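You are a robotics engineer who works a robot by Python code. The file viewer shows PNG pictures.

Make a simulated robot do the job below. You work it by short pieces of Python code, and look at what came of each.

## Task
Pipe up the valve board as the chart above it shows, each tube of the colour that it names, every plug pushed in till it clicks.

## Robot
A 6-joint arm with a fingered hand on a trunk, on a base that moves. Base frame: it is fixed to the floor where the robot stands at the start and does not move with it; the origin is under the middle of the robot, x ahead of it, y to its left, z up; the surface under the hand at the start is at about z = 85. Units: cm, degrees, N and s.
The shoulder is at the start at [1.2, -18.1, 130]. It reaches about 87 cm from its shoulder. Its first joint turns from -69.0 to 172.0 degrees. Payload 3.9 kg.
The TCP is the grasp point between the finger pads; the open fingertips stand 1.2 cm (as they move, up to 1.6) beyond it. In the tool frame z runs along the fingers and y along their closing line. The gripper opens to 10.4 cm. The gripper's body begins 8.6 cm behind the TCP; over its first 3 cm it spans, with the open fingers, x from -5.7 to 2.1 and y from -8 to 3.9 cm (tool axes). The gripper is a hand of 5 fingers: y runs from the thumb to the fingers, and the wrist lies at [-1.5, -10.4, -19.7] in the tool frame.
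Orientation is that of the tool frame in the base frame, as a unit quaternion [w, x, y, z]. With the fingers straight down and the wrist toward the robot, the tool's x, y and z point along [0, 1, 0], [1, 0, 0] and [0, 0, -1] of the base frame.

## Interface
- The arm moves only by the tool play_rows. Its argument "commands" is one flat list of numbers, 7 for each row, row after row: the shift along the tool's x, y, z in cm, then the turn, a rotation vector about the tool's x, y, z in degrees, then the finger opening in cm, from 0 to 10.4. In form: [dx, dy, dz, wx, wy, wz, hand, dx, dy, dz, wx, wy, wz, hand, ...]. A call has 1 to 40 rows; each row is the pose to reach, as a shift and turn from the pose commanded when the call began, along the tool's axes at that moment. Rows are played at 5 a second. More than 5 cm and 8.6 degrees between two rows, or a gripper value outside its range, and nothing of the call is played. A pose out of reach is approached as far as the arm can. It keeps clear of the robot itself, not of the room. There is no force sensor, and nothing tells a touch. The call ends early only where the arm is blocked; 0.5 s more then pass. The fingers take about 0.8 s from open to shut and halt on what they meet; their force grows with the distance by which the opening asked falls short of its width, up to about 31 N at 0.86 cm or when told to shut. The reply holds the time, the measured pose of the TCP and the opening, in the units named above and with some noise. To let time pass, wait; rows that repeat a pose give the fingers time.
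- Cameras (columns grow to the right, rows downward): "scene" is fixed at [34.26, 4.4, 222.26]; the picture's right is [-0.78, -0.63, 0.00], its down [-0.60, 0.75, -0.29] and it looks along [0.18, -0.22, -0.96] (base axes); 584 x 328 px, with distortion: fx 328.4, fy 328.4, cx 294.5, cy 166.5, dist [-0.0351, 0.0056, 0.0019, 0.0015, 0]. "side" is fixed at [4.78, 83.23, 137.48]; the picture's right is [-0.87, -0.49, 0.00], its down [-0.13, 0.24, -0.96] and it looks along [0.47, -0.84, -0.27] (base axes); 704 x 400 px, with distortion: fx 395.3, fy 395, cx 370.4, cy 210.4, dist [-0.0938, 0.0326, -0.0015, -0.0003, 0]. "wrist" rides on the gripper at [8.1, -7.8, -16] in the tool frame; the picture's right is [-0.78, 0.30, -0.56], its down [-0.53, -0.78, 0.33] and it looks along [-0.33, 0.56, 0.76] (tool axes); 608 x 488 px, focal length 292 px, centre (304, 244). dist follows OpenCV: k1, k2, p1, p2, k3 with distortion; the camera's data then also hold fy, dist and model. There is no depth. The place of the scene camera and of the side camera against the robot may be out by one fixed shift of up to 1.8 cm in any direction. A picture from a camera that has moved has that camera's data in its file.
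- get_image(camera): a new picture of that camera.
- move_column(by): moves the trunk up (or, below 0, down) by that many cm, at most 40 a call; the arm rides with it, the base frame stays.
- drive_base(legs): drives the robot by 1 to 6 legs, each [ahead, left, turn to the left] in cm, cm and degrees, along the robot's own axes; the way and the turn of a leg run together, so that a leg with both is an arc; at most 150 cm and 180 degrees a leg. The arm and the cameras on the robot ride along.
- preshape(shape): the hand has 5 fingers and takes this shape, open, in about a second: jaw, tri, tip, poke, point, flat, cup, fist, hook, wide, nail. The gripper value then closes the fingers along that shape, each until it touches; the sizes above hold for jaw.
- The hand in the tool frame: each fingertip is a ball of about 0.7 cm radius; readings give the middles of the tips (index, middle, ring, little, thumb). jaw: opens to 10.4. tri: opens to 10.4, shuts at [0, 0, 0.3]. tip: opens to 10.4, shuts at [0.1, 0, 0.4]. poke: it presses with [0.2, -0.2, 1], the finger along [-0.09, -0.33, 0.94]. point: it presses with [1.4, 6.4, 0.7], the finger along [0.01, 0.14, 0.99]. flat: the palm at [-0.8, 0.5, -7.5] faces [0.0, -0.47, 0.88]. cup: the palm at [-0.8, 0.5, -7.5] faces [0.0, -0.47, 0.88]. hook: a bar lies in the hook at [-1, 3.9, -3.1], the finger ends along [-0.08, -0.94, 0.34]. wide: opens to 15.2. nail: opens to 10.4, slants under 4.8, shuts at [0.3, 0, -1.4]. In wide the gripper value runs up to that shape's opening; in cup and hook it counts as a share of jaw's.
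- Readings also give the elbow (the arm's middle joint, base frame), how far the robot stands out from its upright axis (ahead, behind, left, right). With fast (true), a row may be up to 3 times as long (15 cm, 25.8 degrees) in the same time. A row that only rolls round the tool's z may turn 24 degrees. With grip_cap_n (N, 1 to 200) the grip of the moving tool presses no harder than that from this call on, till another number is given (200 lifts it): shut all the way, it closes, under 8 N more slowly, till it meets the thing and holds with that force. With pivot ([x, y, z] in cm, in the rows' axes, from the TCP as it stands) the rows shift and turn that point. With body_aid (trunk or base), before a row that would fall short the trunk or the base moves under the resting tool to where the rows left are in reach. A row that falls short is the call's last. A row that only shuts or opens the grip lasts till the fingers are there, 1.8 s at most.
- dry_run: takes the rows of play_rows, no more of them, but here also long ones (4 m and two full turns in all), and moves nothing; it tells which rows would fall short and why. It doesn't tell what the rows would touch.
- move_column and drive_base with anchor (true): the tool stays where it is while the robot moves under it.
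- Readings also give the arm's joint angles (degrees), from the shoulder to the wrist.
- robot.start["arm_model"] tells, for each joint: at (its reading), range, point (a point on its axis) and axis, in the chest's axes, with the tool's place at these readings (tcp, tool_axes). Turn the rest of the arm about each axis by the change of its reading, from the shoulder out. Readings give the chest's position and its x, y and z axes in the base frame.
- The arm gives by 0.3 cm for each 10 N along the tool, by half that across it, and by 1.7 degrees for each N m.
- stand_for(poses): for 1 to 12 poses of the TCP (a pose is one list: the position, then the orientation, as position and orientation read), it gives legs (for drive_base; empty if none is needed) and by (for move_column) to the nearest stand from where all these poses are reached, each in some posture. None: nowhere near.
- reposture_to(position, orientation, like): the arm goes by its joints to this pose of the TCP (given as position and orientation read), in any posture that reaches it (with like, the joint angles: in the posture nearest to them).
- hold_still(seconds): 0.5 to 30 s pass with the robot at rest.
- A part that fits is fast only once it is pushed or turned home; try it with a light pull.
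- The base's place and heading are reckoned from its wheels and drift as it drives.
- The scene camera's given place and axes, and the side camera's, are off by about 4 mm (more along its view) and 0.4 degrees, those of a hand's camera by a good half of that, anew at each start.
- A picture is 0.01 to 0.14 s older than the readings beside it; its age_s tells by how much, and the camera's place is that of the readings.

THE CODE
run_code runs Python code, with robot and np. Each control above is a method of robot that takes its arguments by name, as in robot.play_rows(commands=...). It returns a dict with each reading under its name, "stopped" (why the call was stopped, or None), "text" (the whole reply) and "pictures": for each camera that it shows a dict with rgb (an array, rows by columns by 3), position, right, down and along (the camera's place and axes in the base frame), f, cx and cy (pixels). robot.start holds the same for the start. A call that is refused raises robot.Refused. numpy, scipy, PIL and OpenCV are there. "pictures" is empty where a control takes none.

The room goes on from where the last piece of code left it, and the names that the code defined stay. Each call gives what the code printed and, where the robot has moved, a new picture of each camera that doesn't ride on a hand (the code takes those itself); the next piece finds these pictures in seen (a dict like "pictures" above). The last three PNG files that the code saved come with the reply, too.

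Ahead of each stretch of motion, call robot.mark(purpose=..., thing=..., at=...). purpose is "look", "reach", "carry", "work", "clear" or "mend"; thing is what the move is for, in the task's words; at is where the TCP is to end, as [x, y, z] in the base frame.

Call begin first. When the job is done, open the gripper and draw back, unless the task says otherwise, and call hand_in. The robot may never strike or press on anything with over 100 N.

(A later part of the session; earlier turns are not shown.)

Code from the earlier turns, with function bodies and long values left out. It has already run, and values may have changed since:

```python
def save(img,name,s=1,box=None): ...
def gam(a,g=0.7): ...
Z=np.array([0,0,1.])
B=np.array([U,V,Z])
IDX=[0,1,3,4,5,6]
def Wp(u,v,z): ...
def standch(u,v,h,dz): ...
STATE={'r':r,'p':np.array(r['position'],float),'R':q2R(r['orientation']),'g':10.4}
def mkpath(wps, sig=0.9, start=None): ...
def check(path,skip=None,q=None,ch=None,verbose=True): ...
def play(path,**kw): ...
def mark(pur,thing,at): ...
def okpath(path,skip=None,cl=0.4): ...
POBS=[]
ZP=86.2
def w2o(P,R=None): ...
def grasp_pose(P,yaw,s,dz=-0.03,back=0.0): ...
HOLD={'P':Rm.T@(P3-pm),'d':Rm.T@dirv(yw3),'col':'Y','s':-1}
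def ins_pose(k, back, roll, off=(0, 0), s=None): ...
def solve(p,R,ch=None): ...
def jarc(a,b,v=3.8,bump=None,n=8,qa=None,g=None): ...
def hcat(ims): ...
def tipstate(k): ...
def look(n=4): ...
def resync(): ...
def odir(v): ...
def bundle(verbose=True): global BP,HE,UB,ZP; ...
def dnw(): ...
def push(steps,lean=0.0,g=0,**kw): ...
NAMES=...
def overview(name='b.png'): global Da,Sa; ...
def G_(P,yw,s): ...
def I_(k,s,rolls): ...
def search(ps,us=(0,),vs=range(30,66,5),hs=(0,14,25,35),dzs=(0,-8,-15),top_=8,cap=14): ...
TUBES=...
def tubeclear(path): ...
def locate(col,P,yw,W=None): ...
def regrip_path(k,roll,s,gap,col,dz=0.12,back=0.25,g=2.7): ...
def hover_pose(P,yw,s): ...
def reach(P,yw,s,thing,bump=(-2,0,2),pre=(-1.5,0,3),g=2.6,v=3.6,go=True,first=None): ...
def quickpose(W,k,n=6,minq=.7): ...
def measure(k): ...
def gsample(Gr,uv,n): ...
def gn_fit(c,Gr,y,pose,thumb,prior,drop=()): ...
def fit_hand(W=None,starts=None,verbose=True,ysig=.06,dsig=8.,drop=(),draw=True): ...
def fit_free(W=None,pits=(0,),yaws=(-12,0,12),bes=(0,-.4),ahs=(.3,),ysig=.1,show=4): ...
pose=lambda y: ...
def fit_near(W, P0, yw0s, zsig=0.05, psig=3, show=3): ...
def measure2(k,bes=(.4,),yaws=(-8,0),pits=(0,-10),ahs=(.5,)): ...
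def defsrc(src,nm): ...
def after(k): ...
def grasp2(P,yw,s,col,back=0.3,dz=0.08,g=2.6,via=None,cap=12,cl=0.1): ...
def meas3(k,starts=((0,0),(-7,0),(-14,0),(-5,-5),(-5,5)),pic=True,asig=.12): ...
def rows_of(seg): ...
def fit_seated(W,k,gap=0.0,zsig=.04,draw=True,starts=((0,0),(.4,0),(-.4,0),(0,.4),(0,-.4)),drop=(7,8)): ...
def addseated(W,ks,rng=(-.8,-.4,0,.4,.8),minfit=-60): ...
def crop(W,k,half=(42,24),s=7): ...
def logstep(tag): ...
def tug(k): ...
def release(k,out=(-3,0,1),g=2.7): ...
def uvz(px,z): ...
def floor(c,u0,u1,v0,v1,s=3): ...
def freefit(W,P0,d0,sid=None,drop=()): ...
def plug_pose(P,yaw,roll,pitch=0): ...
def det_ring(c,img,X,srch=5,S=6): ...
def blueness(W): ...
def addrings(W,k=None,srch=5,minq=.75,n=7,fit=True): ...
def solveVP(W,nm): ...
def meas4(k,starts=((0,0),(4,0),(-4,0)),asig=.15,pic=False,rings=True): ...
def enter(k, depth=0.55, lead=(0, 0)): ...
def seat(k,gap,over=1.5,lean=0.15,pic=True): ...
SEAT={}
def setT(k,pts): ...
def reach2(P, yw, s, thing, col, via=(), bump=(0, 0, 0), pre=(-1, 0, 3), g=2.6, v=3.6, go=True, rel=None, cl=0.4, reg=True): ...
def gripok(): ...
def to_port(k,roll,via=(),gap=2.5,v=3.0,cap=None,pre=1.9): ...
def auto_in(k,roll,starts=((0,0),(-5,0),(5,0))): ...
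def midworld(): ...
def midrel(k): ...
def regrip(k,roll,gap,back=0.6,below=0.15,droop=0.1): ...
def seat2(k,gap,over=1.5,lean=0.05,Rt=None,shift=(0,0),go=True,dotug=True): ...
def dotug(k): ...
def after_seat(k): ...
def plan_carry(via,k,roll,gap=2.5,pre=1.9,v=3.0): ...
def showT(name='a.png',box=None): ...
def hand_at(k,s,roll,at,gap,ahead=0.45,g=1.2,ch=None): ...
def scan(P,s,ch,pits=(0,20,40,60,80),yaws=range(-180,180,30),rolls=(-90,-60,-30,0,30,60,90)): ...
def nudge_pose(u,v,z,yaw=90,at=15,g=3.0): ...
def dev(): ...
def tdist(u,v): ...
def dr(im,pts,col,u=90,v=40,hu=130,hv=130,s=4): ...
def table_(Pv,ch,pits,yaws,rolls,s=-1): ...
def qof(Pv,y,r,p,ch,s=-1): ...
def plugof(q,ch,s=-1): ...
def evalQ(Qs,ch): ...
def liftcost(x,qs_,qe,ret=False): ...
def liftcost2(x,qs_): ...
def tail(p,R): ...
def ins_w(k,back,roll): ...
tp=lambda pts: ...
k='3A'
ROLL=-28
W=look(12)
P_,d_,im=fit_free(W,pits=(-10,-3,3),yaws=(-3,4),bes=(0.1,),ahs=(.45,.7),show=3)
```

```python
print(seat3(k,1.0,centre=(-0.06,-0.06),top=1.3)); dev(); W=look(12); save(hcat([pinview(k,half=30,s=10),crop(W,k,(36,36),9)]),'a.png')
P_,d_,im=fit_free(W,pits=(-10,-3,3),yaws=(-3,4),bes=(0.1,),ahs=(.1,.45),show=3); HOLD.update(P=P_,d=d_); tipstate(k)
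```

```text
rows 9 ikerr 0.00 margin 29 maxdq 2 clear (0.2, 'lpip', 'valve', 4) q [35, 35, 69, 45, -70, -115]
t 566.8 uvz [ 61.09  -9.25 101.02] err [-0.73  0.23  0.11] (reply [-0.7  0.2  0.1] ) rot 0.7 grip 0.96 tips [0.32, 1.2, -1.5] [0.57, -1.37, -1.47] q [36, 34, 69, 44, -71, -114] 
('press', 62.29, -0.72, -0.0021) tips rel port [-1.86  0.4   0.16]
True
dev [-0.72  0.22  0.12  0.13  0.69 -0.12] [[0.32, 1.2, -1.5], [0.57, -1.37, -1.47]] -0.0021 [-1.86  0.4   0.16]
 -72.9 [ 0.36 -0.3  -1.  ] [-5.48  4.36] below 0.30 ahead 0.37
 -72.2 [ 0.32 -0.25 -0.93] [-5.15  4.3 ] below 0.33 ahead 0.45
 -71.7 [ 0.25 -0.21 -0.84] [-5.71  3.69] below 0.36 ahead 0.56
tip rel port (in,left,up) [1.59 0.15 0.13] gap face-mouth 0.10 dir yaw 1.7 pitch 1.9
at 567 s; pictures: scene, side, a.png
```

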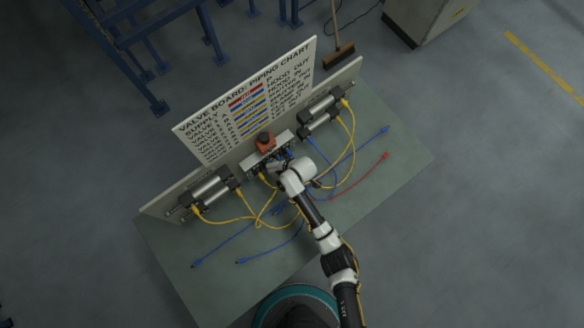

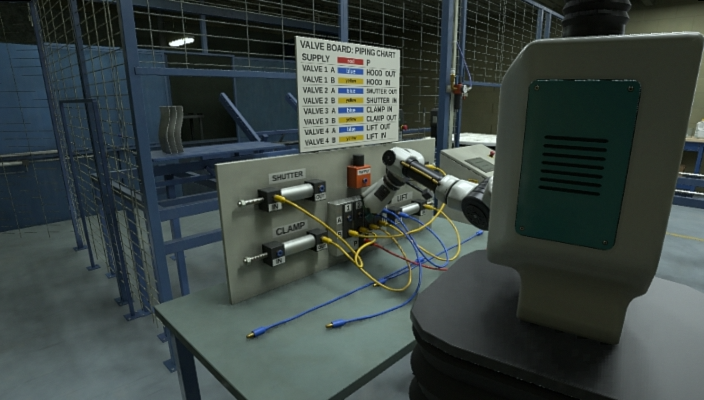

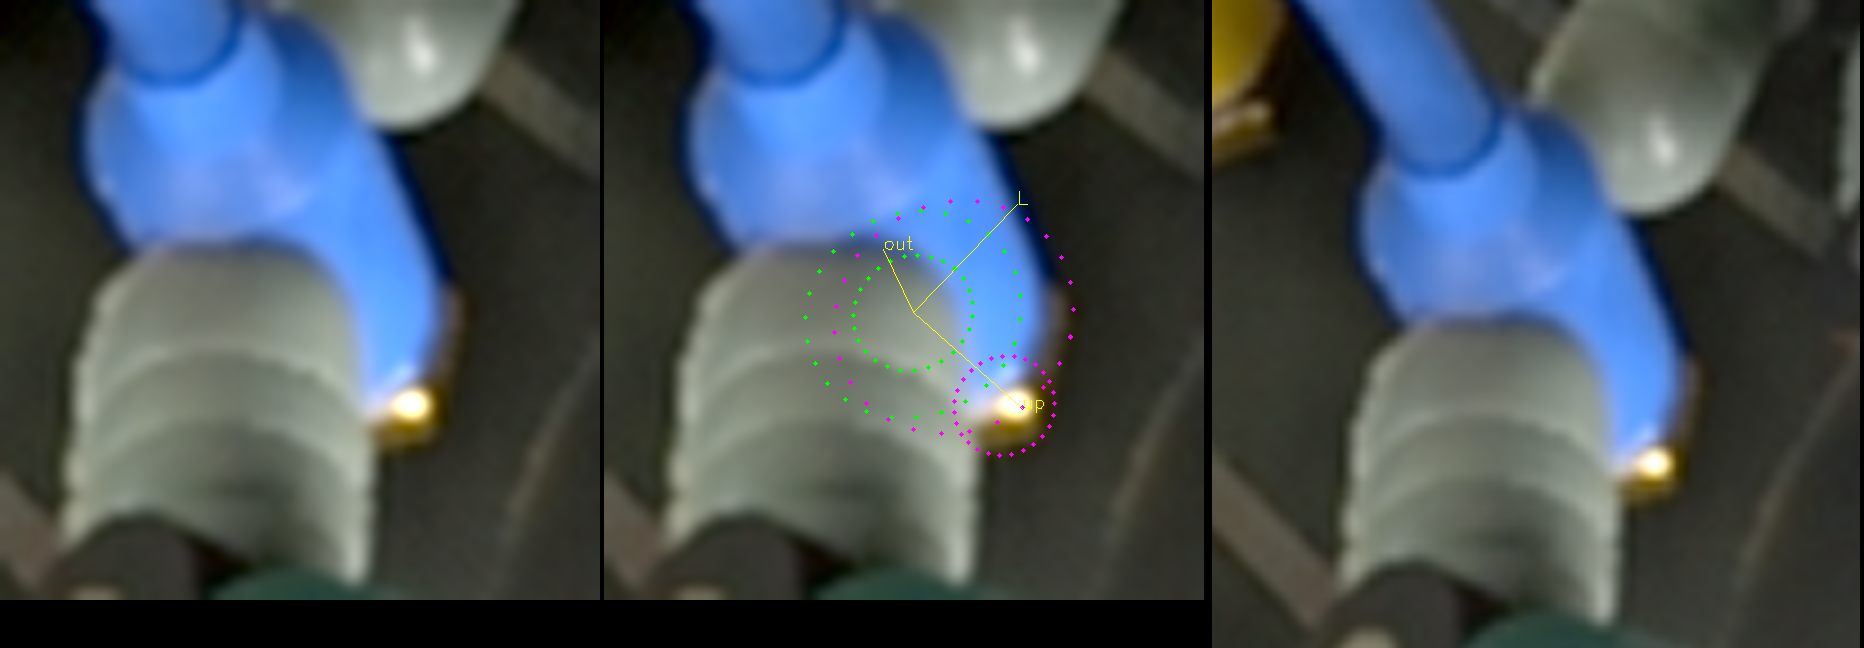

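```python
W0=W; m0=midrel(k)
push([0.15,0.3]); dev(); L1=logstep('press'); SEAT[k]=(L1,); W=look(12)
save(hcat([crop(W0,k,(30,30),12),crop(W,k,(30,30),12)]),'a.png'); save(crop(W,'4A',(30,30),12),'b.png')
y,wp_,tp_,im=fit_port(W,k,gaps=(0.,.4),yaws=(0,2),pits=(0,2),show=4,osig=.05)
```

```text
t 567.6 uvz [ 61.26  -9.3  101.  ] err [-0.85  0.2   0.09] (reply [-0.85  0.23  0.15] ) rot 0.6 grip 1.07 tips [0.32, 1.2, -1.5] [0.68, -1.43, -1.46] q [36, 34, 68, 44, -71, -115] 
dev [-0.85  0.19  0.11  0.13  0.61 -0.12] [[0.32, 1.2, -1.5], [0.68, -1.43, -1.46]] -0.0029 [-1.72  0.32  0.12]
 -72.4 gap 0.18 off [0.03 0.06] pitch,yaw [1.25 1.64]
 -72.4 gap 0.19 off [0.03 0.06] pitch,yaw [1.16 1.75]
 -72.4 gap 0.18 off [0.03 0.06] pitch,yaw [1.24 1.7 ]
 -72.3 gap 0.15 off [0.03 0.06] pitch,yaw [1.39 1.57]
at 568 s; pictures: scene, side, a.png, b.png
```

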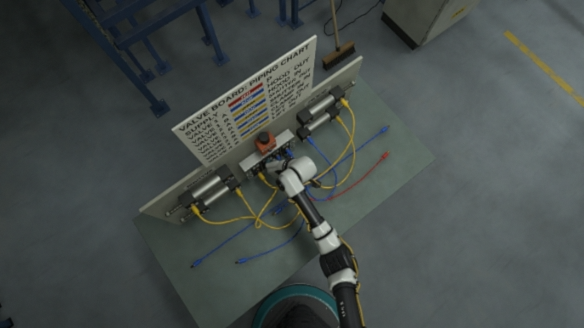

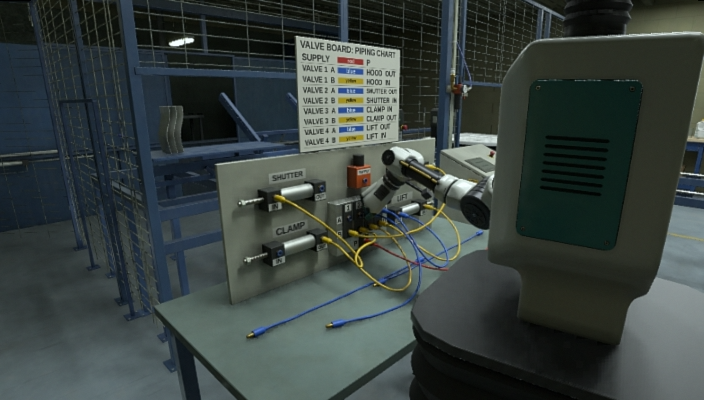

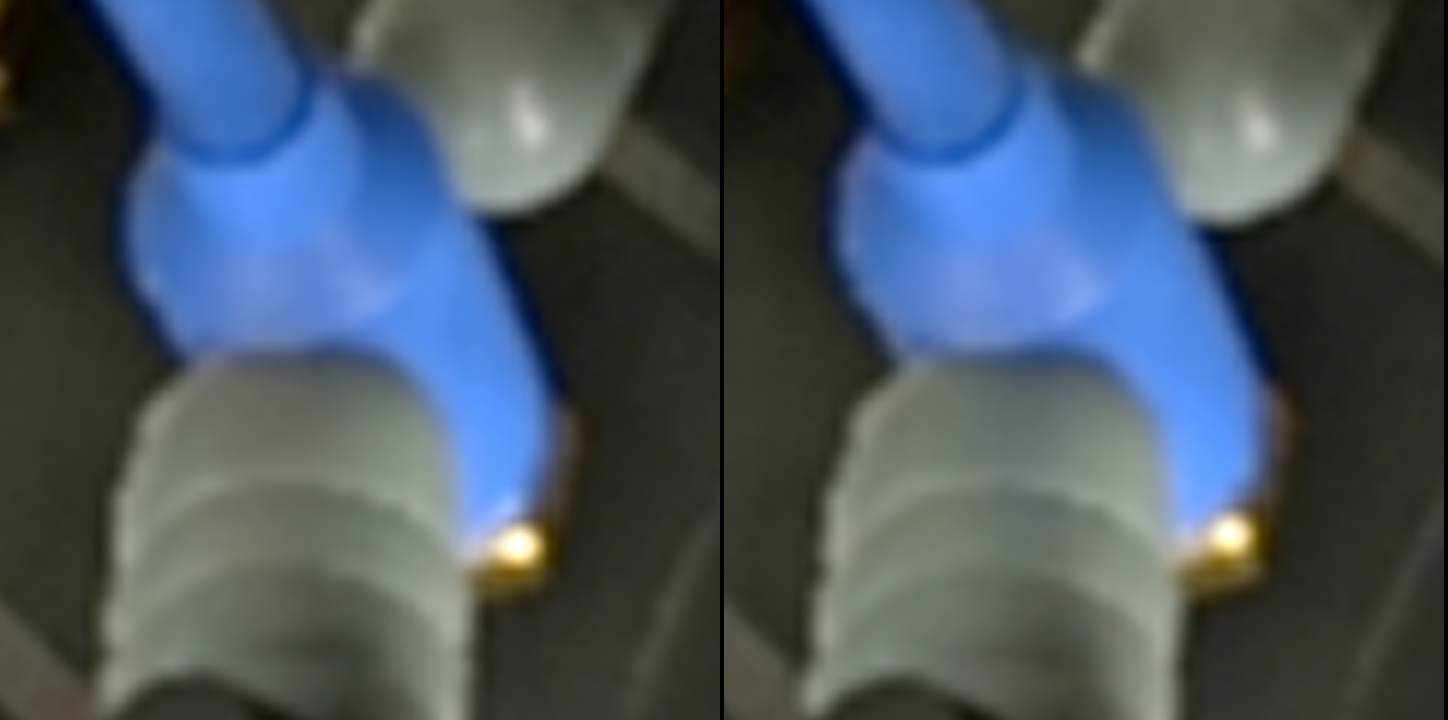

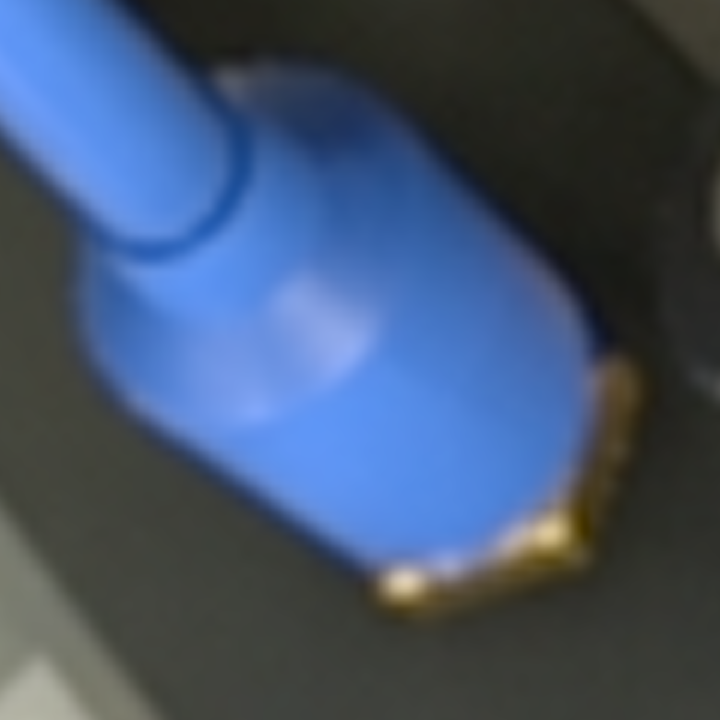

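```python
dotug(k); dev(); W=look(12); y,wp_,tp_,im=fit_port(W,k,gaps=(0.,.4),yaws=(0,2),pits=(0,2),show=2,osig=.05)
save(hcat([crop(SEAT[k][0][4],k,(30,30),12),crop(W,k,(30,30),12)]),'a.png'); overview()
```

```text
t 568.5 uvz [ 61.12  -9.23 101.18] err [0.25 0.2  0.27] (reply [0.25 0.09 0.26] ) rot 0.1 grip 0.91 tips [0.24, 1.05, -1.4] [0.64, -1.47, -1.48] q [34, 35, 72, 45, -71, -113] 
('tug', 61.35, 0.24, 0.0014)
dev [ 0.24  0.2   0.27 -0.   -0.01  0.09] [[0.24, 1.05, -1.4], [0.64, -1.47, -1.48]] 0.0014 [-1.8   0.3   0.34]
 -70.0 gap 0.09 off [0.1 0.1] pitch,yaw [1.47 0.95]
 -70.0 gap 0.04 off [0.09 0.11] pitch,yaw [1.77 0.88]
at 569 s; pictures: scene, side, a.png, b.png
```

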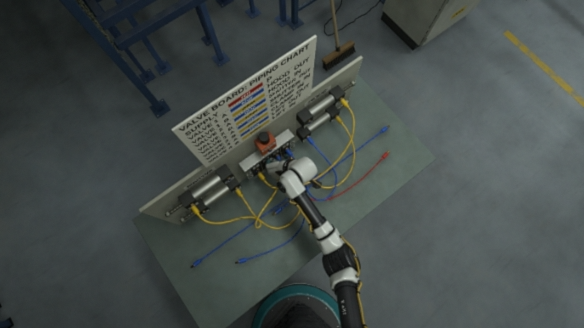

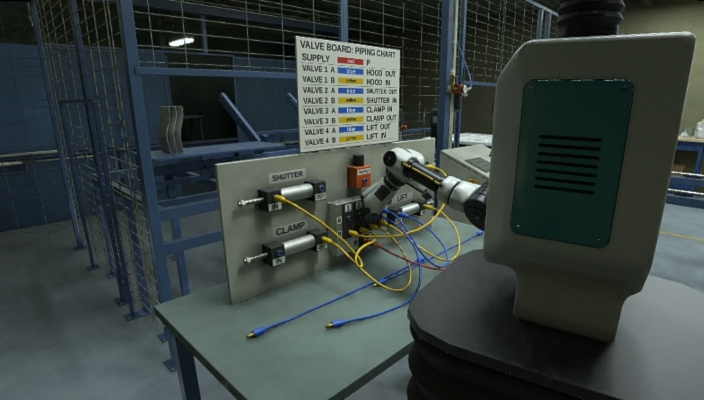

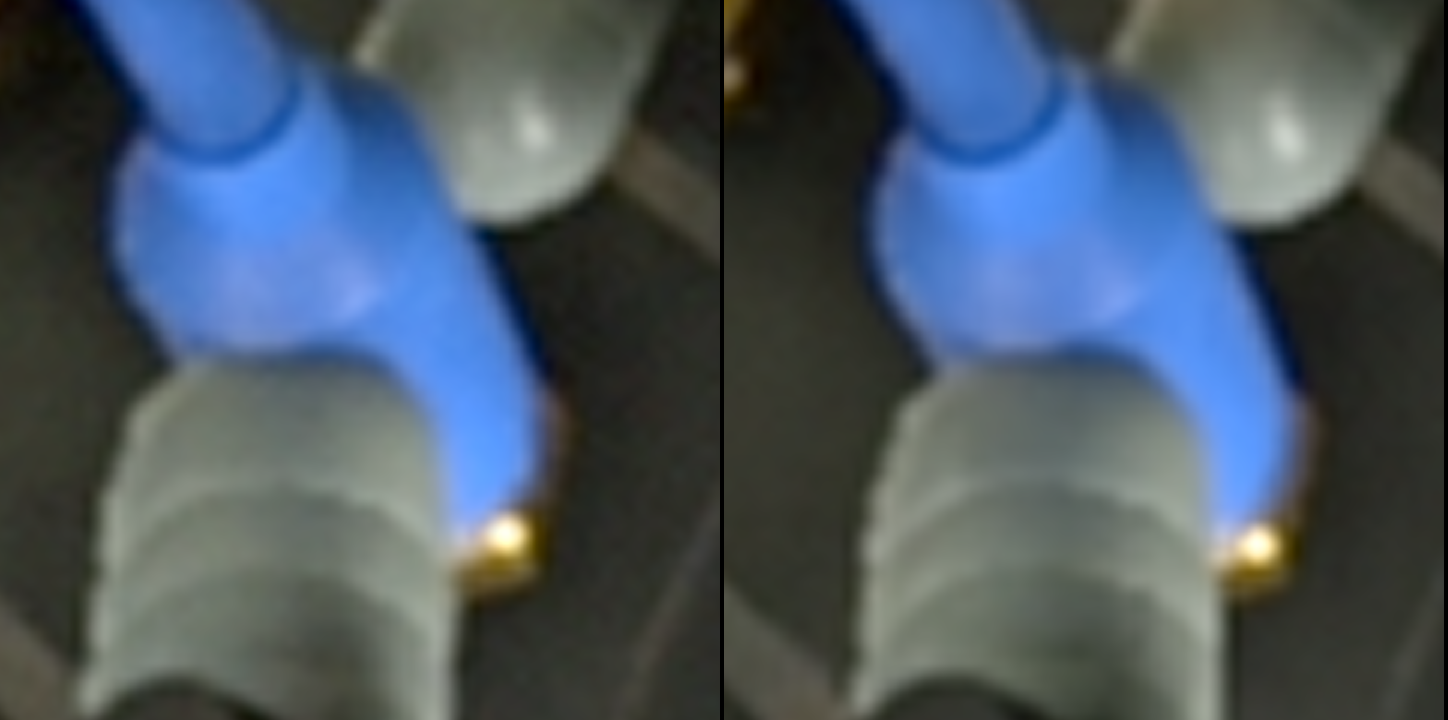

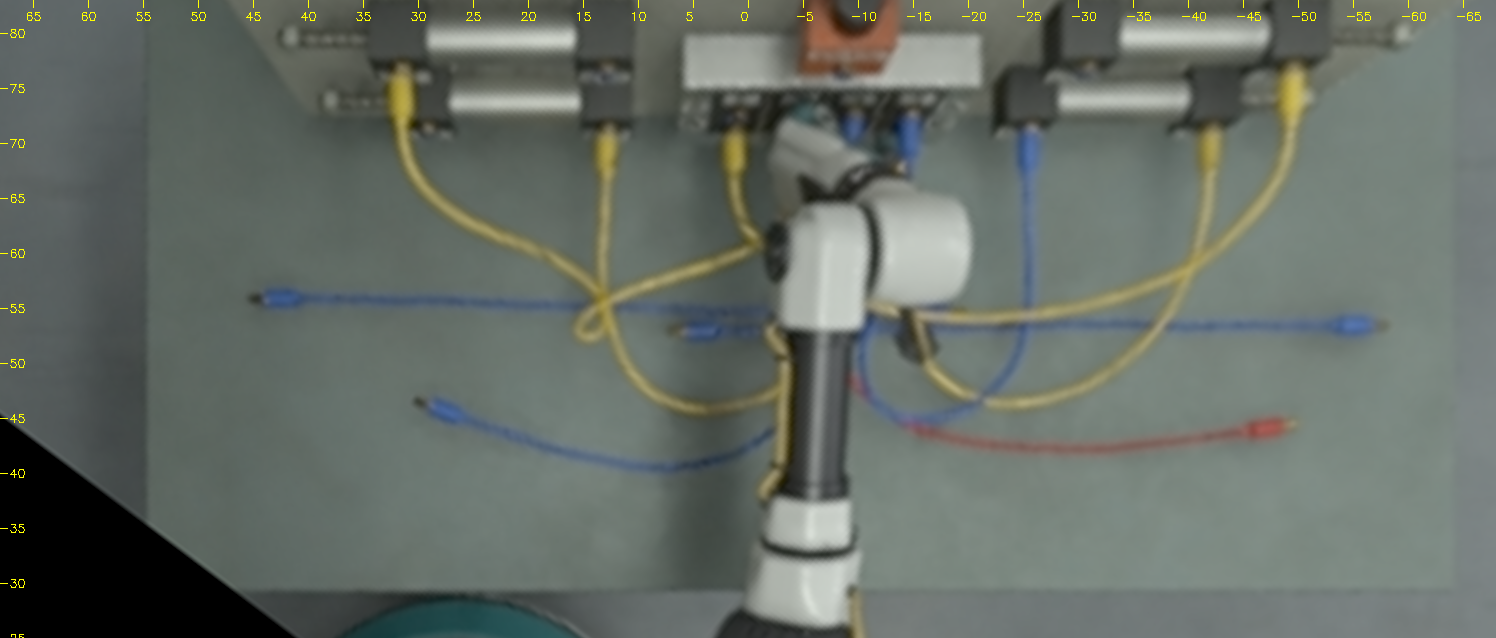

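```python
Pn=Wp(45.7,27.6,ZP); ywn=73
o=search([G_(Pn,ywn,1),I_('CLI',1,(-25,)),G_(Wp(55.7,42.9,ZP),90,1)],us=(-2,-8),vs=range(40,76,6),hs=(-10,0,10,20),dzs=(4.5,),top_=10,cap=22)
for roll in (-15,-20,-25,-30,-35):
    for gap in (0,3): hand_at('CLI',1,roll,28,gap,ch=w2o(*standch(-2,55,10,4.5)))
```

```text
(np.float64(60.6), (-2, 52, 20, 4.5), [27, 16, 22])
(np.float64(53.9), (-2, 64, 10, 4.5), [25, 9, 33])
(np.float64(53.6), (-2, 58, 10, 4.5), [32, 9, 25])
(np.float64(50.6), (-2, 46, 20, 4.5), [27, 12, 16])
(np.float64(48.7), (-2, 58, 20, 4.5), [8, 18, 30])
(np.float64(46.6), (-2, 52, 10, 4.5), [27, 6, 18])
(np.float64(46.4), (-2, 70, 10, 4.5), [17, 7, 32])
(np.float64(38.6), (-8, 58, 20, 4.5), [23, -6, 31])
(np.float64(37.7), (-2, 64, 0, 4.5), [34, -7, 29])
(np.float64(35.5), (-2, 70, 0, 4.5), [35, -9, 25])
CLI 1 roll -15 at 28 gap 0 m 16 (1.8, 'itip', 'cl') {}
CLI 1 roll -15 at 28 gap 3 m 23 (4.8, 'cam', 'rodl') {}
CLI 1 roll -20 at 28 gap 0 m 14 (1.8, 'itip', 'cl') {}
CLI 1 roll -20 at 28 gap 3 m 21 (4.8, 'itip', 'cl') {}
CLI 1 roll -25 at 28 gap 0 m 11 (1.8, 'itip', 'cl') {}
CLI 1 roll -25 at 28 gap 3 m 19 (4.8, 'itip', 'cl') {}
CLI 1 roll -30 at 28 gap 0 m 9 (1.8, 'itip', 'cl') {}
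CLI 1 roll -30 at 28 gap 3 m 16 (4.8, 'itip', 'cl') {}
CLI 1 roll -35 at 28 gap 0 m 5 (1.8, 'itip', 'cl') {}
CLI 1 roll -35 at 28 gap 3 m 14 (4.8, 'itip', 'cl') {}
at 569 s; pictures: none, as the robot has not moved
```

```python
for roll in (0,-5,-10,-15):
    for gap in (0,3): hand_at('CLI',1,roll,28,gap,ch=w2o(*standch(-2,54,17,4.5)))
o=search([G_(Pn,ywn,1),I_('CLI',1,(-12,)),G_(Wp(55.7,42.9,ZP),90,1)],us=(-2,),vs=range(48,64,3),hs=(12,15,18,21),dzs=(4.5,),top_=6,cap=24)
```

```text
CLI 1 roll 0 at 28 gap 0 m 26 (1.6, 'cam', 'rodl') {}
CLI 1 roll 0 at 28 gap 3 m 30 (4.5, 'cam', 'rodl') {}
CLI 1 roll -5 at 28 gap 0 m 25 (1.5, 'cam', 'rodl') {}
CLI 1 roll -5 at 28 gap 3 m 29 (4.4, 'cam', 'rodl') {}
CLI 1 roll -10 at 28 gap 0 m 23 (1.5, 'cam', 'rodl') {}
CLI 1 roll -10 at 28 gap 3 m 28 (4.5, 'cam', 'rodl') {}
CLI 1 roll -15 at 28 gap 0 m 21 (1.8, 'itip', 'cl') {}
CLI 1 roll -15 at 28 gap 3 m 27 (4.8, 'cam', 'rodl') {}
(np.float64(69.4), (-2, 54, 18, 4.5), [26, 21, 24])
(np.float64(68.5), (-2, 51, 21, 4.5), [27, 22, 22])
(np.float64(68.3), (-2, 54, 21, 4.5), [21, 23, 25])
(np.float64(67.7), (-2, 57, 15, 4.5), [26, 19, 26])
(np.float64(65.7), (-2, 54, 15, 4.5), [30, 18, 23])
(np.float64(65.5), (-2, 60, 12, 4.5), [27, 17, 29])
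at 569 s; pictures: none, as the robot has not moved
```

```python
defsrc('''def carry_back(p,R,S):
    # odometry pose to take now so that after driving to stand S (board frame) the tool is at p,R
    pw,Rw=o2w(p,R); u,v,h=base_w(); Rz=rod(Z,np.radians(h-S[2])); return w2o(Wp(u,v,0)+Rz@(pw-Wp(S[0],S[1],0)),Rz@Rw)
''','carry_back')
TUBES['B4']=np.array([Wp(*x) for x in [(64,-6.9,101.5),(58,-6.8,100.5),(52,-6,97),(46,-3.5,92),(42,1.5,87),(40.5,8,85.5),(42,17,85.5),(45.7,27.6,85.8)]])
S3=(-2,55,18)
hv,Rg=hover_pose(Pn,ywn,1); pp,RR=carry_back(hv+13*Z,Rg,S3); print(B@o2wP(pp),solve(pp,RR))
r1,w=release(k,out=(-3.5,0.5,2.5),g=2.6); a=w[-1][:3]
w=list(w)+jarc(a,(pp,RR,2.6),3.8,bump=B.T@np.array([-3,0,5.]))
path=r1+mkpath(w,sig=0.85,start=r1[-1]); ok=okpath(path[:40],k,-0.25); check(path,k); tubeclear(path[5:]); qs(path,3); print(np.array([B@o2wP(p) for p,R,g in path[::2]]).round(0).tolist())
ride2(check(path,k,verbose=False)[3],track(legs_to([S3])))
```

```text
[ 40.98  -2.33 100.65] (array([-52.34,  86.49,   0.  , 120.55,   8.08, -18.66, 116.73]), np.float64(-9.0))
rows 29 ikerr 27.61 margin -14 maxdq 27 clear (0.4, 'lpip', 'valve', 0) q [-38, 90, 133, 79, -12, 52]
dry: would fall short: row 14, 15, 16, 17, 18, 19, 20, 21, 22, 23, 24, 25, 26, 27, 28, 29 (row 14: the arm can't take that pose from this posture; short by 0.5 cm and 2.0 degrees; no clear posture reaches the last pose from here; it does with the base -10.0 cm ahead and 0.0 to the left; with body_aid the
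rows 29 ikerr 27.61 margin -14 maxdq 27 clear (0.4, 'lpip', 'valve', 0) q [-38, 90, 133, 79, -12, 52]
tubes {'Y1': (5.6, 'itip', 0), 'Y2': (6.3, 'itip', 0), 'R': (10.3, 'itip', 0), 'Y4': (8.5, 'ttip', 0), 'B3': (5.0, 'ttip', 0), 'Y3': (6.3, 'ipip', 0), 'B4': (2.8, 'itip', 0)}
[[34, 36, 70, 45, -70, -114], [33, 36, 72, 45, -71, -113], [26, 41, 87, 48, -74, -102], [13, 52, 98, 47, -68, -73], [-6, 69, 106, 45, -54, -33], [-21, 84, 115, 43, -41, 5], [-24, 81, 121, 41, -42, 28], [-44, 99, 128, 48, -17, 54], [-39, 91, 133, 72, -12, 44], [-38, 90, 133, 79, -12, 52]]
[[67.0, -7.0, 101.0], [67.0, -7.0, 101.0], [66.0, -6.0, 102.0], [63.0, -6.0, 105.0], [60.0, -8.0, 105.0], [57.0, -11.0, 105.0], [54.0, -13.0, 106.0], [51.0, -13.0, 106.0], [49.0, -12.0, 105.0], [47.0, -9.0, 104.0], [46.0, -5.0, 102.0], [44.0, -0.0, 100.0], [42.0, 1.0, 99.0], [41.0, -2.0, 100.0], [41.0, -2.0, 101.0]]
{'Y1': (11.3, 2), 'Y2': (14.1, 0)} base-table min 30.5
[[35.0, 19.0, 103.0, 31.0], [36.0, 32.0, 103.0, 30.0], [37.0, 46.0, 103.0, 31.0]]
at 569 s; pictures: scene, side
```

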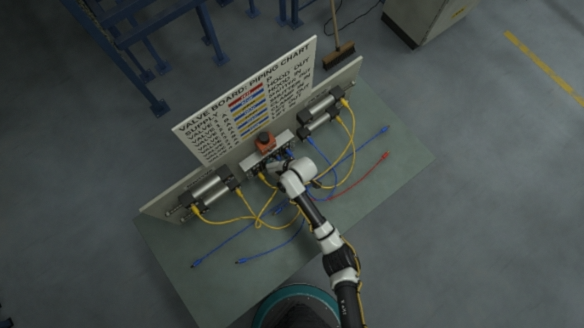

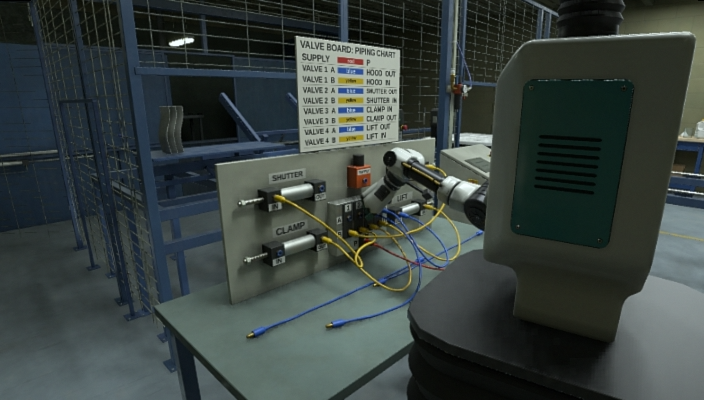

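```python
for S3 in ((-2,55,18),(-2,52,18),(-2,54,14),(-2,50,20)):
    chs=w2o(*standch(*S3,4.5)); print(S3,'ins',[int(solve(*w2o(*x),chs)[1]) for x in I_('CLI',1,(-20,))[0]])
    for off in ((0,0,-3),(0,0,0),(0,0,4),(0,0,8),(4,0,8),(4,4,10),(0,6,10)):
        q,m=solve(hv+odir(Wp(*off)),Rg,chs); print('   ',off,int(m),np.round(q[IDX]).astype(int).tolist())
```

```text
(-2, 55, 18) ins [17, 26]
    (0, 0, -3) 18 [-30, 46, 100, 22, -23, 68]
    (0, 0, 0) 17 [-35, 54, 104, 16, -22, 82]
    (0, 0, 4) 8 [-50, 76, 101, -28, -13, 147]
    (0, 0, 8) -9 [-48, 75, 106, -12, -16, 129]
    (4, 0, 8) -9 [-46, 81, 104, -7, -16, 131]
    (4, 4, 10) -9 [-41, 78, 114, 7, -27, 116]
    (0, 6, 10) -9 [-49, 81, 120, -6, -29, 129]
(-2, 52, 18) ins [16, 23]
    (0, 0, -3) 23 [-27, 41, 103, 20, -29, 66]
    (0, 0, 0) 24 [-31, 47, 108, 17, -29, 75]
    (0, 0, 4) 21 [-39, 60, 112, 8, -27, 97]
    (0, 0, 8) -9 [-51, 81, 112, -15, -21, 138]
    (4, 0, 8) 15 [-36, 70, 113, 15, -28, 99]
    (4, 4, 10) 24 [-26, 59, 120, 21, -43, 85]
    (0, 6, 10) 17 [-35, 61, 126, 11, -43, 97]
(-2, 54, 14) ins [14, 23]
    (0, 0, -3) 26 [-22, 40, 101, 29, -32, 53]
    (0, 0, 0) 27 [-25, 45, 106, 27, -33, 61]
    (0, 0, 4) 26 [-30, 55, 112, 23, -32, 75]
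    (0, 0, 8) -9 [-46, 78, 112, -3, -21, 122]
    (4, 0, 8) 26 [-23, 59, 112, 32, -37, 72]
    (4, 4, 10) 26 [-17, 51, 118, 29, -49, 69]
    (0, 6, 10) 19 [-26, 53, 125, 21, -48, 78]
(-2, 50, 20) ins [17, 23]
    (0, 0, -3) 24 [-29, 40, 104, 14, -29, 71]
    (0, 0, 0) 25 [-33, 46, 109, 12, -30, 80]
    (0, 0, 4) 23 [-41, 60, 114, 3, -29, 102]
    (0, 0, 8) -9 [-52, 79, 115, -14, -25, 136]
    (4, 0, 8) 12 [-41, 73, 113, 6, -28, 113]
    (4, 4, 10) 22 [-28, 59, 121, 18, -45, 89]
    (0, 6, 10) 16 [-34, 58, 128, 9, -47, 95]
at 569 s; pictures: none, as the robot has not moved
```

```python
S3=(-2,52,16.5)
for off in ((4,4,10),(1,5,11),(0,6,10),(-1,7,10)):
    pp,RR=carry_back(hv+odir(Wp(*off)),Rg,S3); q,m=solve(pp,RR); print(off,B@o2wP(pp),int(m)); ride2(q,track(legs_to([S3])))
pp,RR=carry_back(hv+odir(Wp(0,6,10)),Rg,S3)
r1,w=release(k,out=(-3.5,0.5,2.5),g=2.6); a=w[-1][:3]
w=list(w)+jarc(a,(pp,RR,2.6),3.8,bump=B.T@np.array([-1,0,5.]))
path=r1+mkpath(w,sig=0.85,start=r1[-1]); ok=okpath(path[:40],k,-0.25); tubeclear(path[5:]); qs(path,3); print(np.array([B@o2wP(p) for p,R,g in path[::2]]).round(0).tolist())
```

```text
(4, 4, 10) [46.62  5.34 97.65] 23
{'Y1': (2.4, 4), 'Y2': (5.5, 4), 'R': (11.2, 0), 'Y4': (13.3, 0), 'B3': (9.0, 0), 'Y3': (7.0, 0), 'B4': (5.5, 0), 'table': (12.9, 0)} base-table min 30.6
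[[46.0, 6.0, 97.0, 31.0], [48.0, 17.0, 97.0, 31.0], [49.0, 29.0, 97.0, 31.0]]
(1, 5, 11) [43.74  6.65 98.65] 18
{'Y1': (5.1, 4), 'Y2': (8.2, 3), 'R': (13.8, 0), 'B3': (11.8, 0), 'Y3': (10.3, 0), 'B4': (8.1, 0), 'table': (13.9, 0)} base-table min 30.6
[[43.0, 7.0, 98.0, 31.0], [45.0, 19.0, 98.0, 31.0], [46.0, 30.0, 98.0, 31.0]]
(0, 6, 10) [42.85  7.75 97.65] 17
{'Y1': (5.3, 4), 'Y2': (8.1, 2), 'R': (14.1, 0), 'B3': (12.7, 0), 'Y3': (11.3, 0), 'B4': (8.3, 0), 'table': (13.0, 10)} base-table min 30.6
[[43.0, 8.0, 97.0, 31.0], [44.0, 20.0, 97.0, 31.0], [45.0, 31.0, 97.0, 31.0]]
(-1, 7, 10) [41.96  8.85 97.65] 15
{'Y1': (6.0, 4), 'Y2': (8.7, 2), 'B3': (14.1, 0), 'Y3': (12.6, 0), 'B4': (9.2, 0), 'table': (13.0, 10)} base-table min 30.6
[[42.0, 9.0, 97.0, 31.0], [43.0, 21.0, 97.0, 31.0], [44.0, 32.0, 97.0, 31.0]]
rows 28 ikerr 0.01 margin 17 maxdq 11 clear (0.4, 'lpip', 'valve', 0) q [-28, 51, 127, 17, -50, 82]
tubes {'Y1': (5.6, 'itip', 0), 'Y2': (6.3, 'itip', 0), 'R': (10.2, 'itip', 0), 'Y4': (8.5, 'ttip', 0), 'B3': (5.0, 'ttip', 0), 'Y3': (6.1, 'itip', 9), 'B4': (2.8, 'itip', 0)}
[[34, 36, 70, 45, -70, -114], [33, 36, 72, 45, -71, -113], [26, 41, 87, 48, -75, -102], [17, 46, 98, 47, -73, -74], [8, 51, 106, 44, -70, -43], [-2, 57, 114, 40, -64, -10], [-13, 63, 119, 34, -57, 24], [-22, 63, 123, 25, -52, 54], [-27, 55, 126, 18, -50, 75], [-28, 51, 127, 17, -50, 82]]
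[[67.0, -7.0, 101.0], [67.0, -7.0, 101.0], [66.0, -6.0, 102.0], [64.0, -6.0, 105.0], [61.0, -6.0, 105.0], [58.0, -6.0, 105.0], [55.0, -5.0, 104.0], [53.0, -4.0, 104.0], [51.0, -3.0, 103.0], [49.0, -1.0, 102.0], [47.0, 1.0, 101.0], [45.0, 4.0, 99.0], [44.0, 6.0, 98.0], [43.0, 8.0, 98.0]]
at 569 s; pictures: scene, side
```

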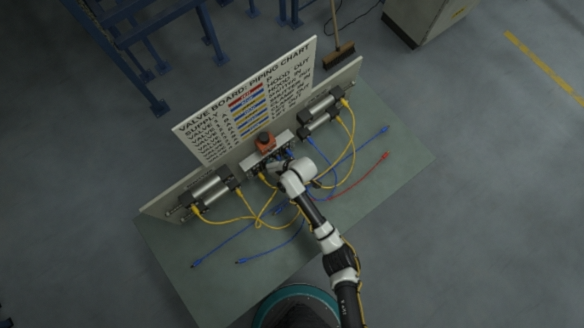

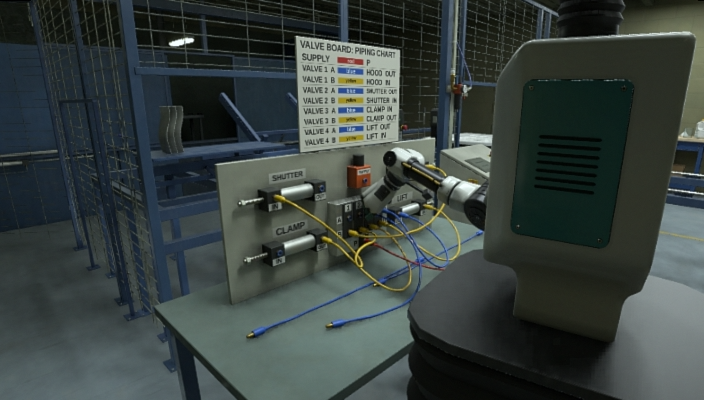

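```python
if ok:
    mark('clear','plug in '+NAMES[k],pp); play(path,grip_cap_n=10); Wa=look(8)
    mark('reach','free plug of the blue tube from 3A',w2o(Pn+3*Z)); drive_legs(legs_to([(-2.3,52,16.5)])); W=look(6)
    nm=addrings(W,srch=8,minq=.85)
    if any(o[0]==nm for o in POBS): bundle()
    overview(); Pn,ywn,im=locate('B',Pn,ywn,W)
    save(hcat([gam(Wa['rgb']).astype(np.uint8),gam(W['rgb']).astype(np.uint8),im]),'a.png')
```

```text
t 575.5 uvz [38.13  7.11 97.83] err [0.06 0.19 0.18] (reply [-0.09  0.12  0.19] ) rot 0.2 grip 2.67 tips [0.18, 2.11, -1.42] [0.12, -2.04, -1.54] q [-26, 49, 128, 17, -53, 79] 
drove to [-2.5 51.7 16.7] clock 577.5 tcp [44.85 31.08 97.96] 
W92 1A(0.0,0.3 q0.91 n85) CLI(-0.7,0.5 q0.95 n79)
rms 0.61 HE [-0.14  0.03  0.22  0.02 -0.12 -0.16] sd [0.03 0.02 0.04 0.04 0.03 0.04] board [  0.22  67.4   -4.56   4.62 101.52  97.01  92.29 112.22  17.53  32.55  97.63 112.65   0.04] SO [5.79, 1.36, 3.83] ZP 85.85 lastVP [-0.    0.01  0.01  0.01  0.01 -0.  ] viewrms [0.3, 0.1, 2.7, 0.0]
plug [45.7  27.6  85.85] yaw 73.0 off 0.00 rms 0.00
at 578 s; pictures: scene, side, b.png, a.png
```

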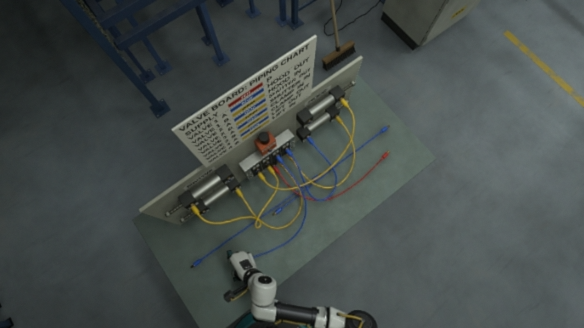

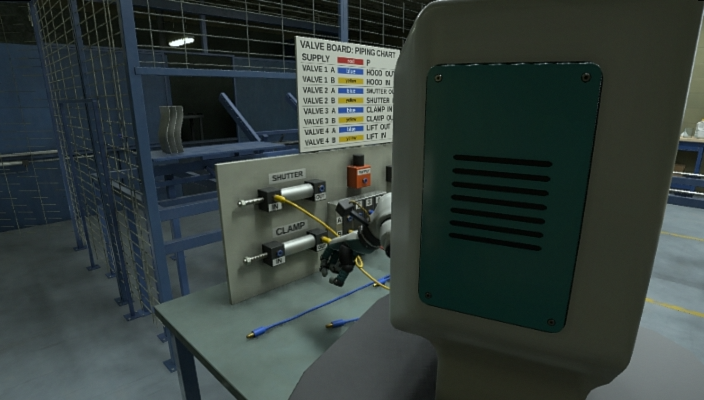

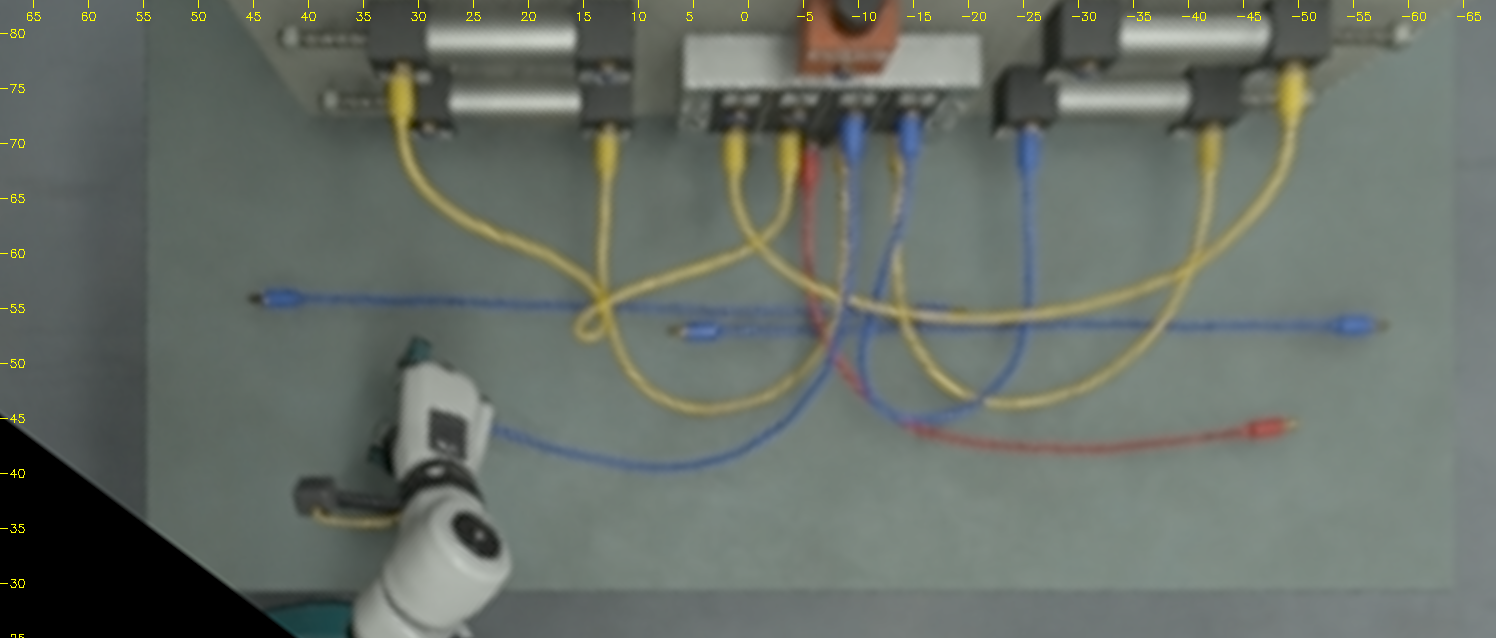

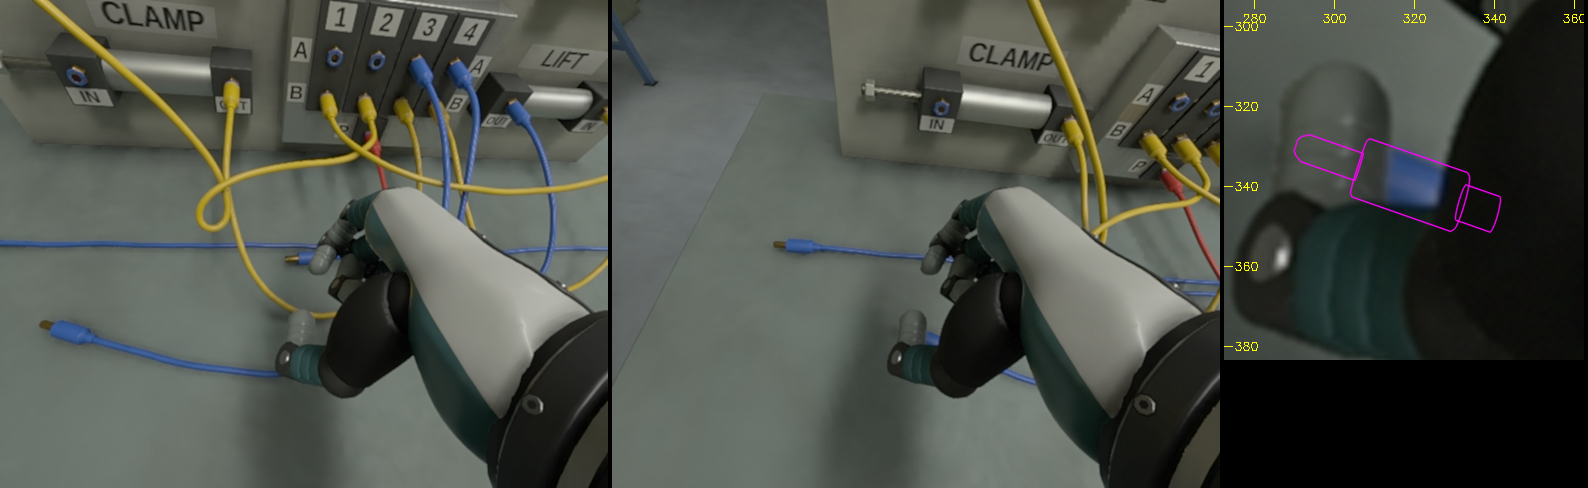

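```python
hv,Rg=hover_pose(Pn,ywn,1); resync(); path=mkpath([(hv+odir(Wp(0,1,3)),Rg,2.6,3.0),(hv,Rg,2.6,2.2)],sig=0.85); tubeclear(path)
if okpath(path):
    mark('reach','free plug of the blue tube from 3A',hv); play(path,grip_cap_n=10); W=look(8)
    Pn,ywn,im1=locate('B',Pn,ywn,W); Pn2,ywn2,im2=fit_near(W,Pn,(ywn,))
    save(hcat([gam(W['rgb']).astype(np.uint8),im1,im2]),'a.png')
save(hcat([crop(Wa,'3A',(30,30),10),crop(Wa,'4A',(30,30),10)]),'b.png') if False else None
```

```text
tubes {'Y1': (4.4, 'lmcp', 5), 'Y2': (5.6, 'lmcp', 7), 'R': (22.4, 'lmcp', 6), 'Y4': (28.4, 'lmcp', 7), 'B3': (24.5, 'lmcp', 7), 'Y3': (20.0, 'lmcp', 6), 'B4': (2.8, 'ttip', 7)}
rows 8 ikerr 0.00 margin 17 maxdq 5 clear (3.9, 'lpip', 'table', 7) q [-27, 43, 108, 21, -34, 67]
t 579.3 uvz [41.23 23.91 87.5 ] err [-0.01 -0.22 -0.15] (reply [-0.08 -0.21 -0.15] ) rot 0.1 grip 2.67 tips [0.18, 2.11, -1.42] [0.12, -2.04, -1.54] q [-27, 43, 109, 20, -34, 68] 
plug [45.5  27.64 85.85] yaw 69.4 off 0.81 rms 0.14
 -63.3 [45.49 27.63 85.83] [-2.6  68.69]
 -50.0 [45.56 27.83 85.85] [ 0.38 69.85]
 -42.3 [45.26 27.07 85.85] [ 1.29 69.56]
at 579 s; pictures: scene, side, a.png
```

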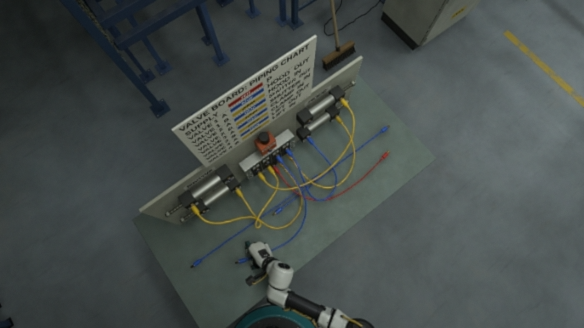

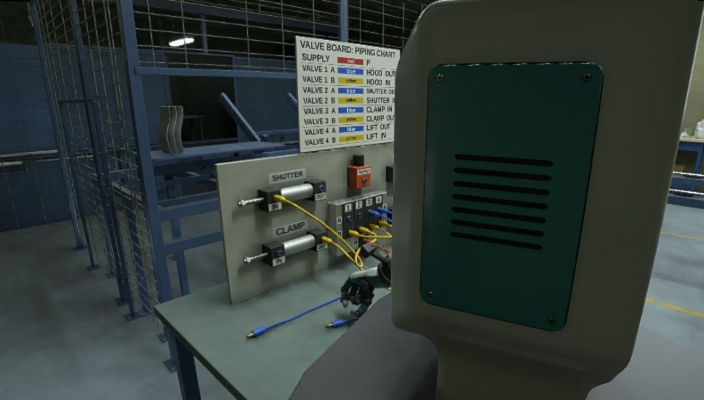

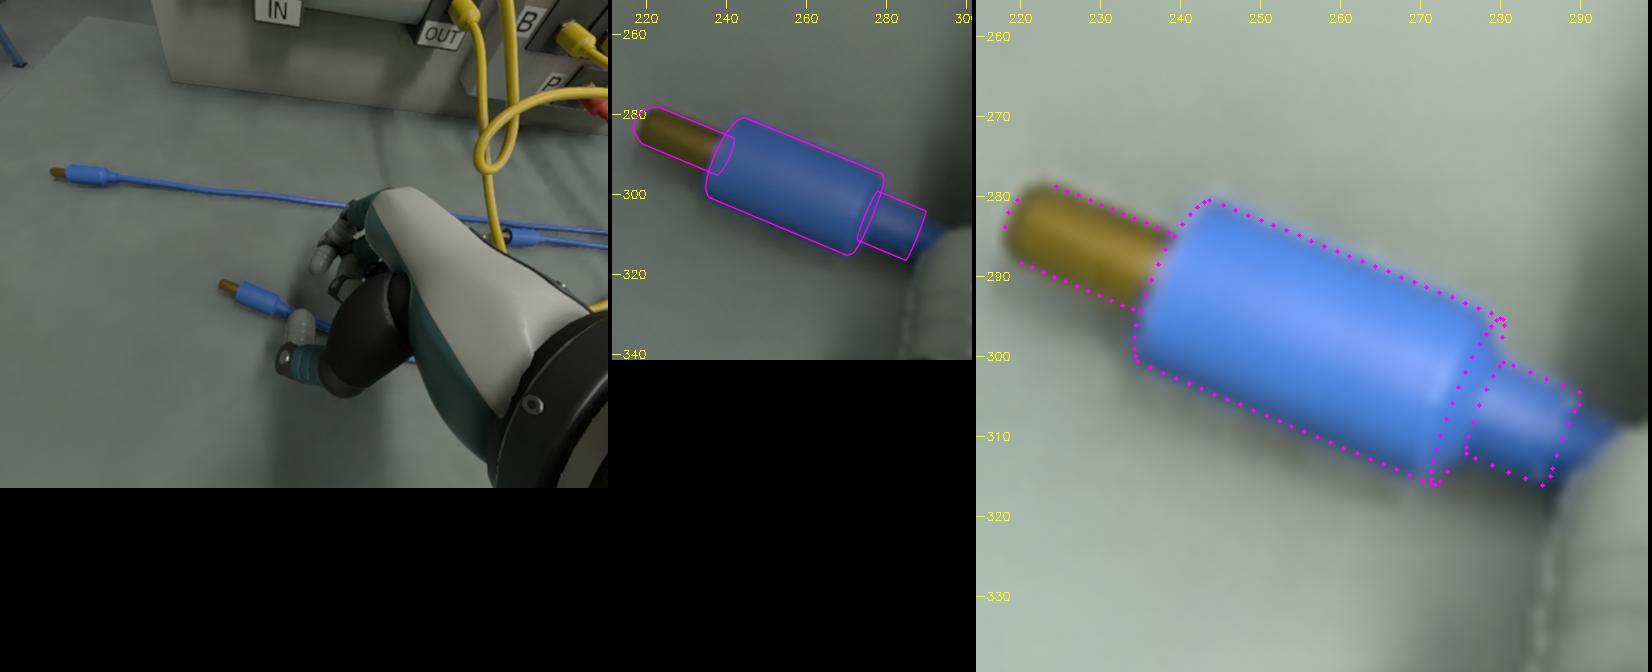

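```python
mark('reach','free plug of the blue tube from 3A',grasp_pose(Pn,69,1,-0.03,0.4)[0])
im=grasp2(Pn,69,1,'B',back=0.4,dz=-0.03,g=2.6)
print(gripok(),HOLD)
save(hcat([gam(STATE['W']['rgb']).astype(np.uint8),im]),'a.png')
```

```text
rows 6 ikerr 0.00 margin 29 maxdq 5 clear (0.7, 'lpip', 'table', 4) q [-20, 30, 104, 14, -38, 61]
t 581.8 uvz [42.03 26.73 84.6 ] err [0.04 0.02 0.18] (reply [-0.14 -0.11  0.13] ) rot 0.3 grip 1.03 tips [0.33, 1.1, -1.35] [0.31, -1.53, -1.5] q [-21, 30, 105, 13, -39, 62] 
expected ahead 0.29 below 0.16 side 0.14 half-width 1.31
  fit -62.9 [ 0.62 -0.16 -1.17] pitch 0.4 yaw -2.6 |  fit -62.8 [ 0.62 -0.16 -1.17] pitch 0.2 yaw -2.7 | below tips 0.08 ahead 0.39
True {'P': array([ 0.62, -0.16, -1.17]), 'd': array([ 0.88, -0.05,  0.47]), 'col': 'B', 's': 1, 'fit': np.float64(-62.85286099788775), 'ah': np.float64(0.2867955918586656)}
at 582 s; pictures: scene, side, a.png
```

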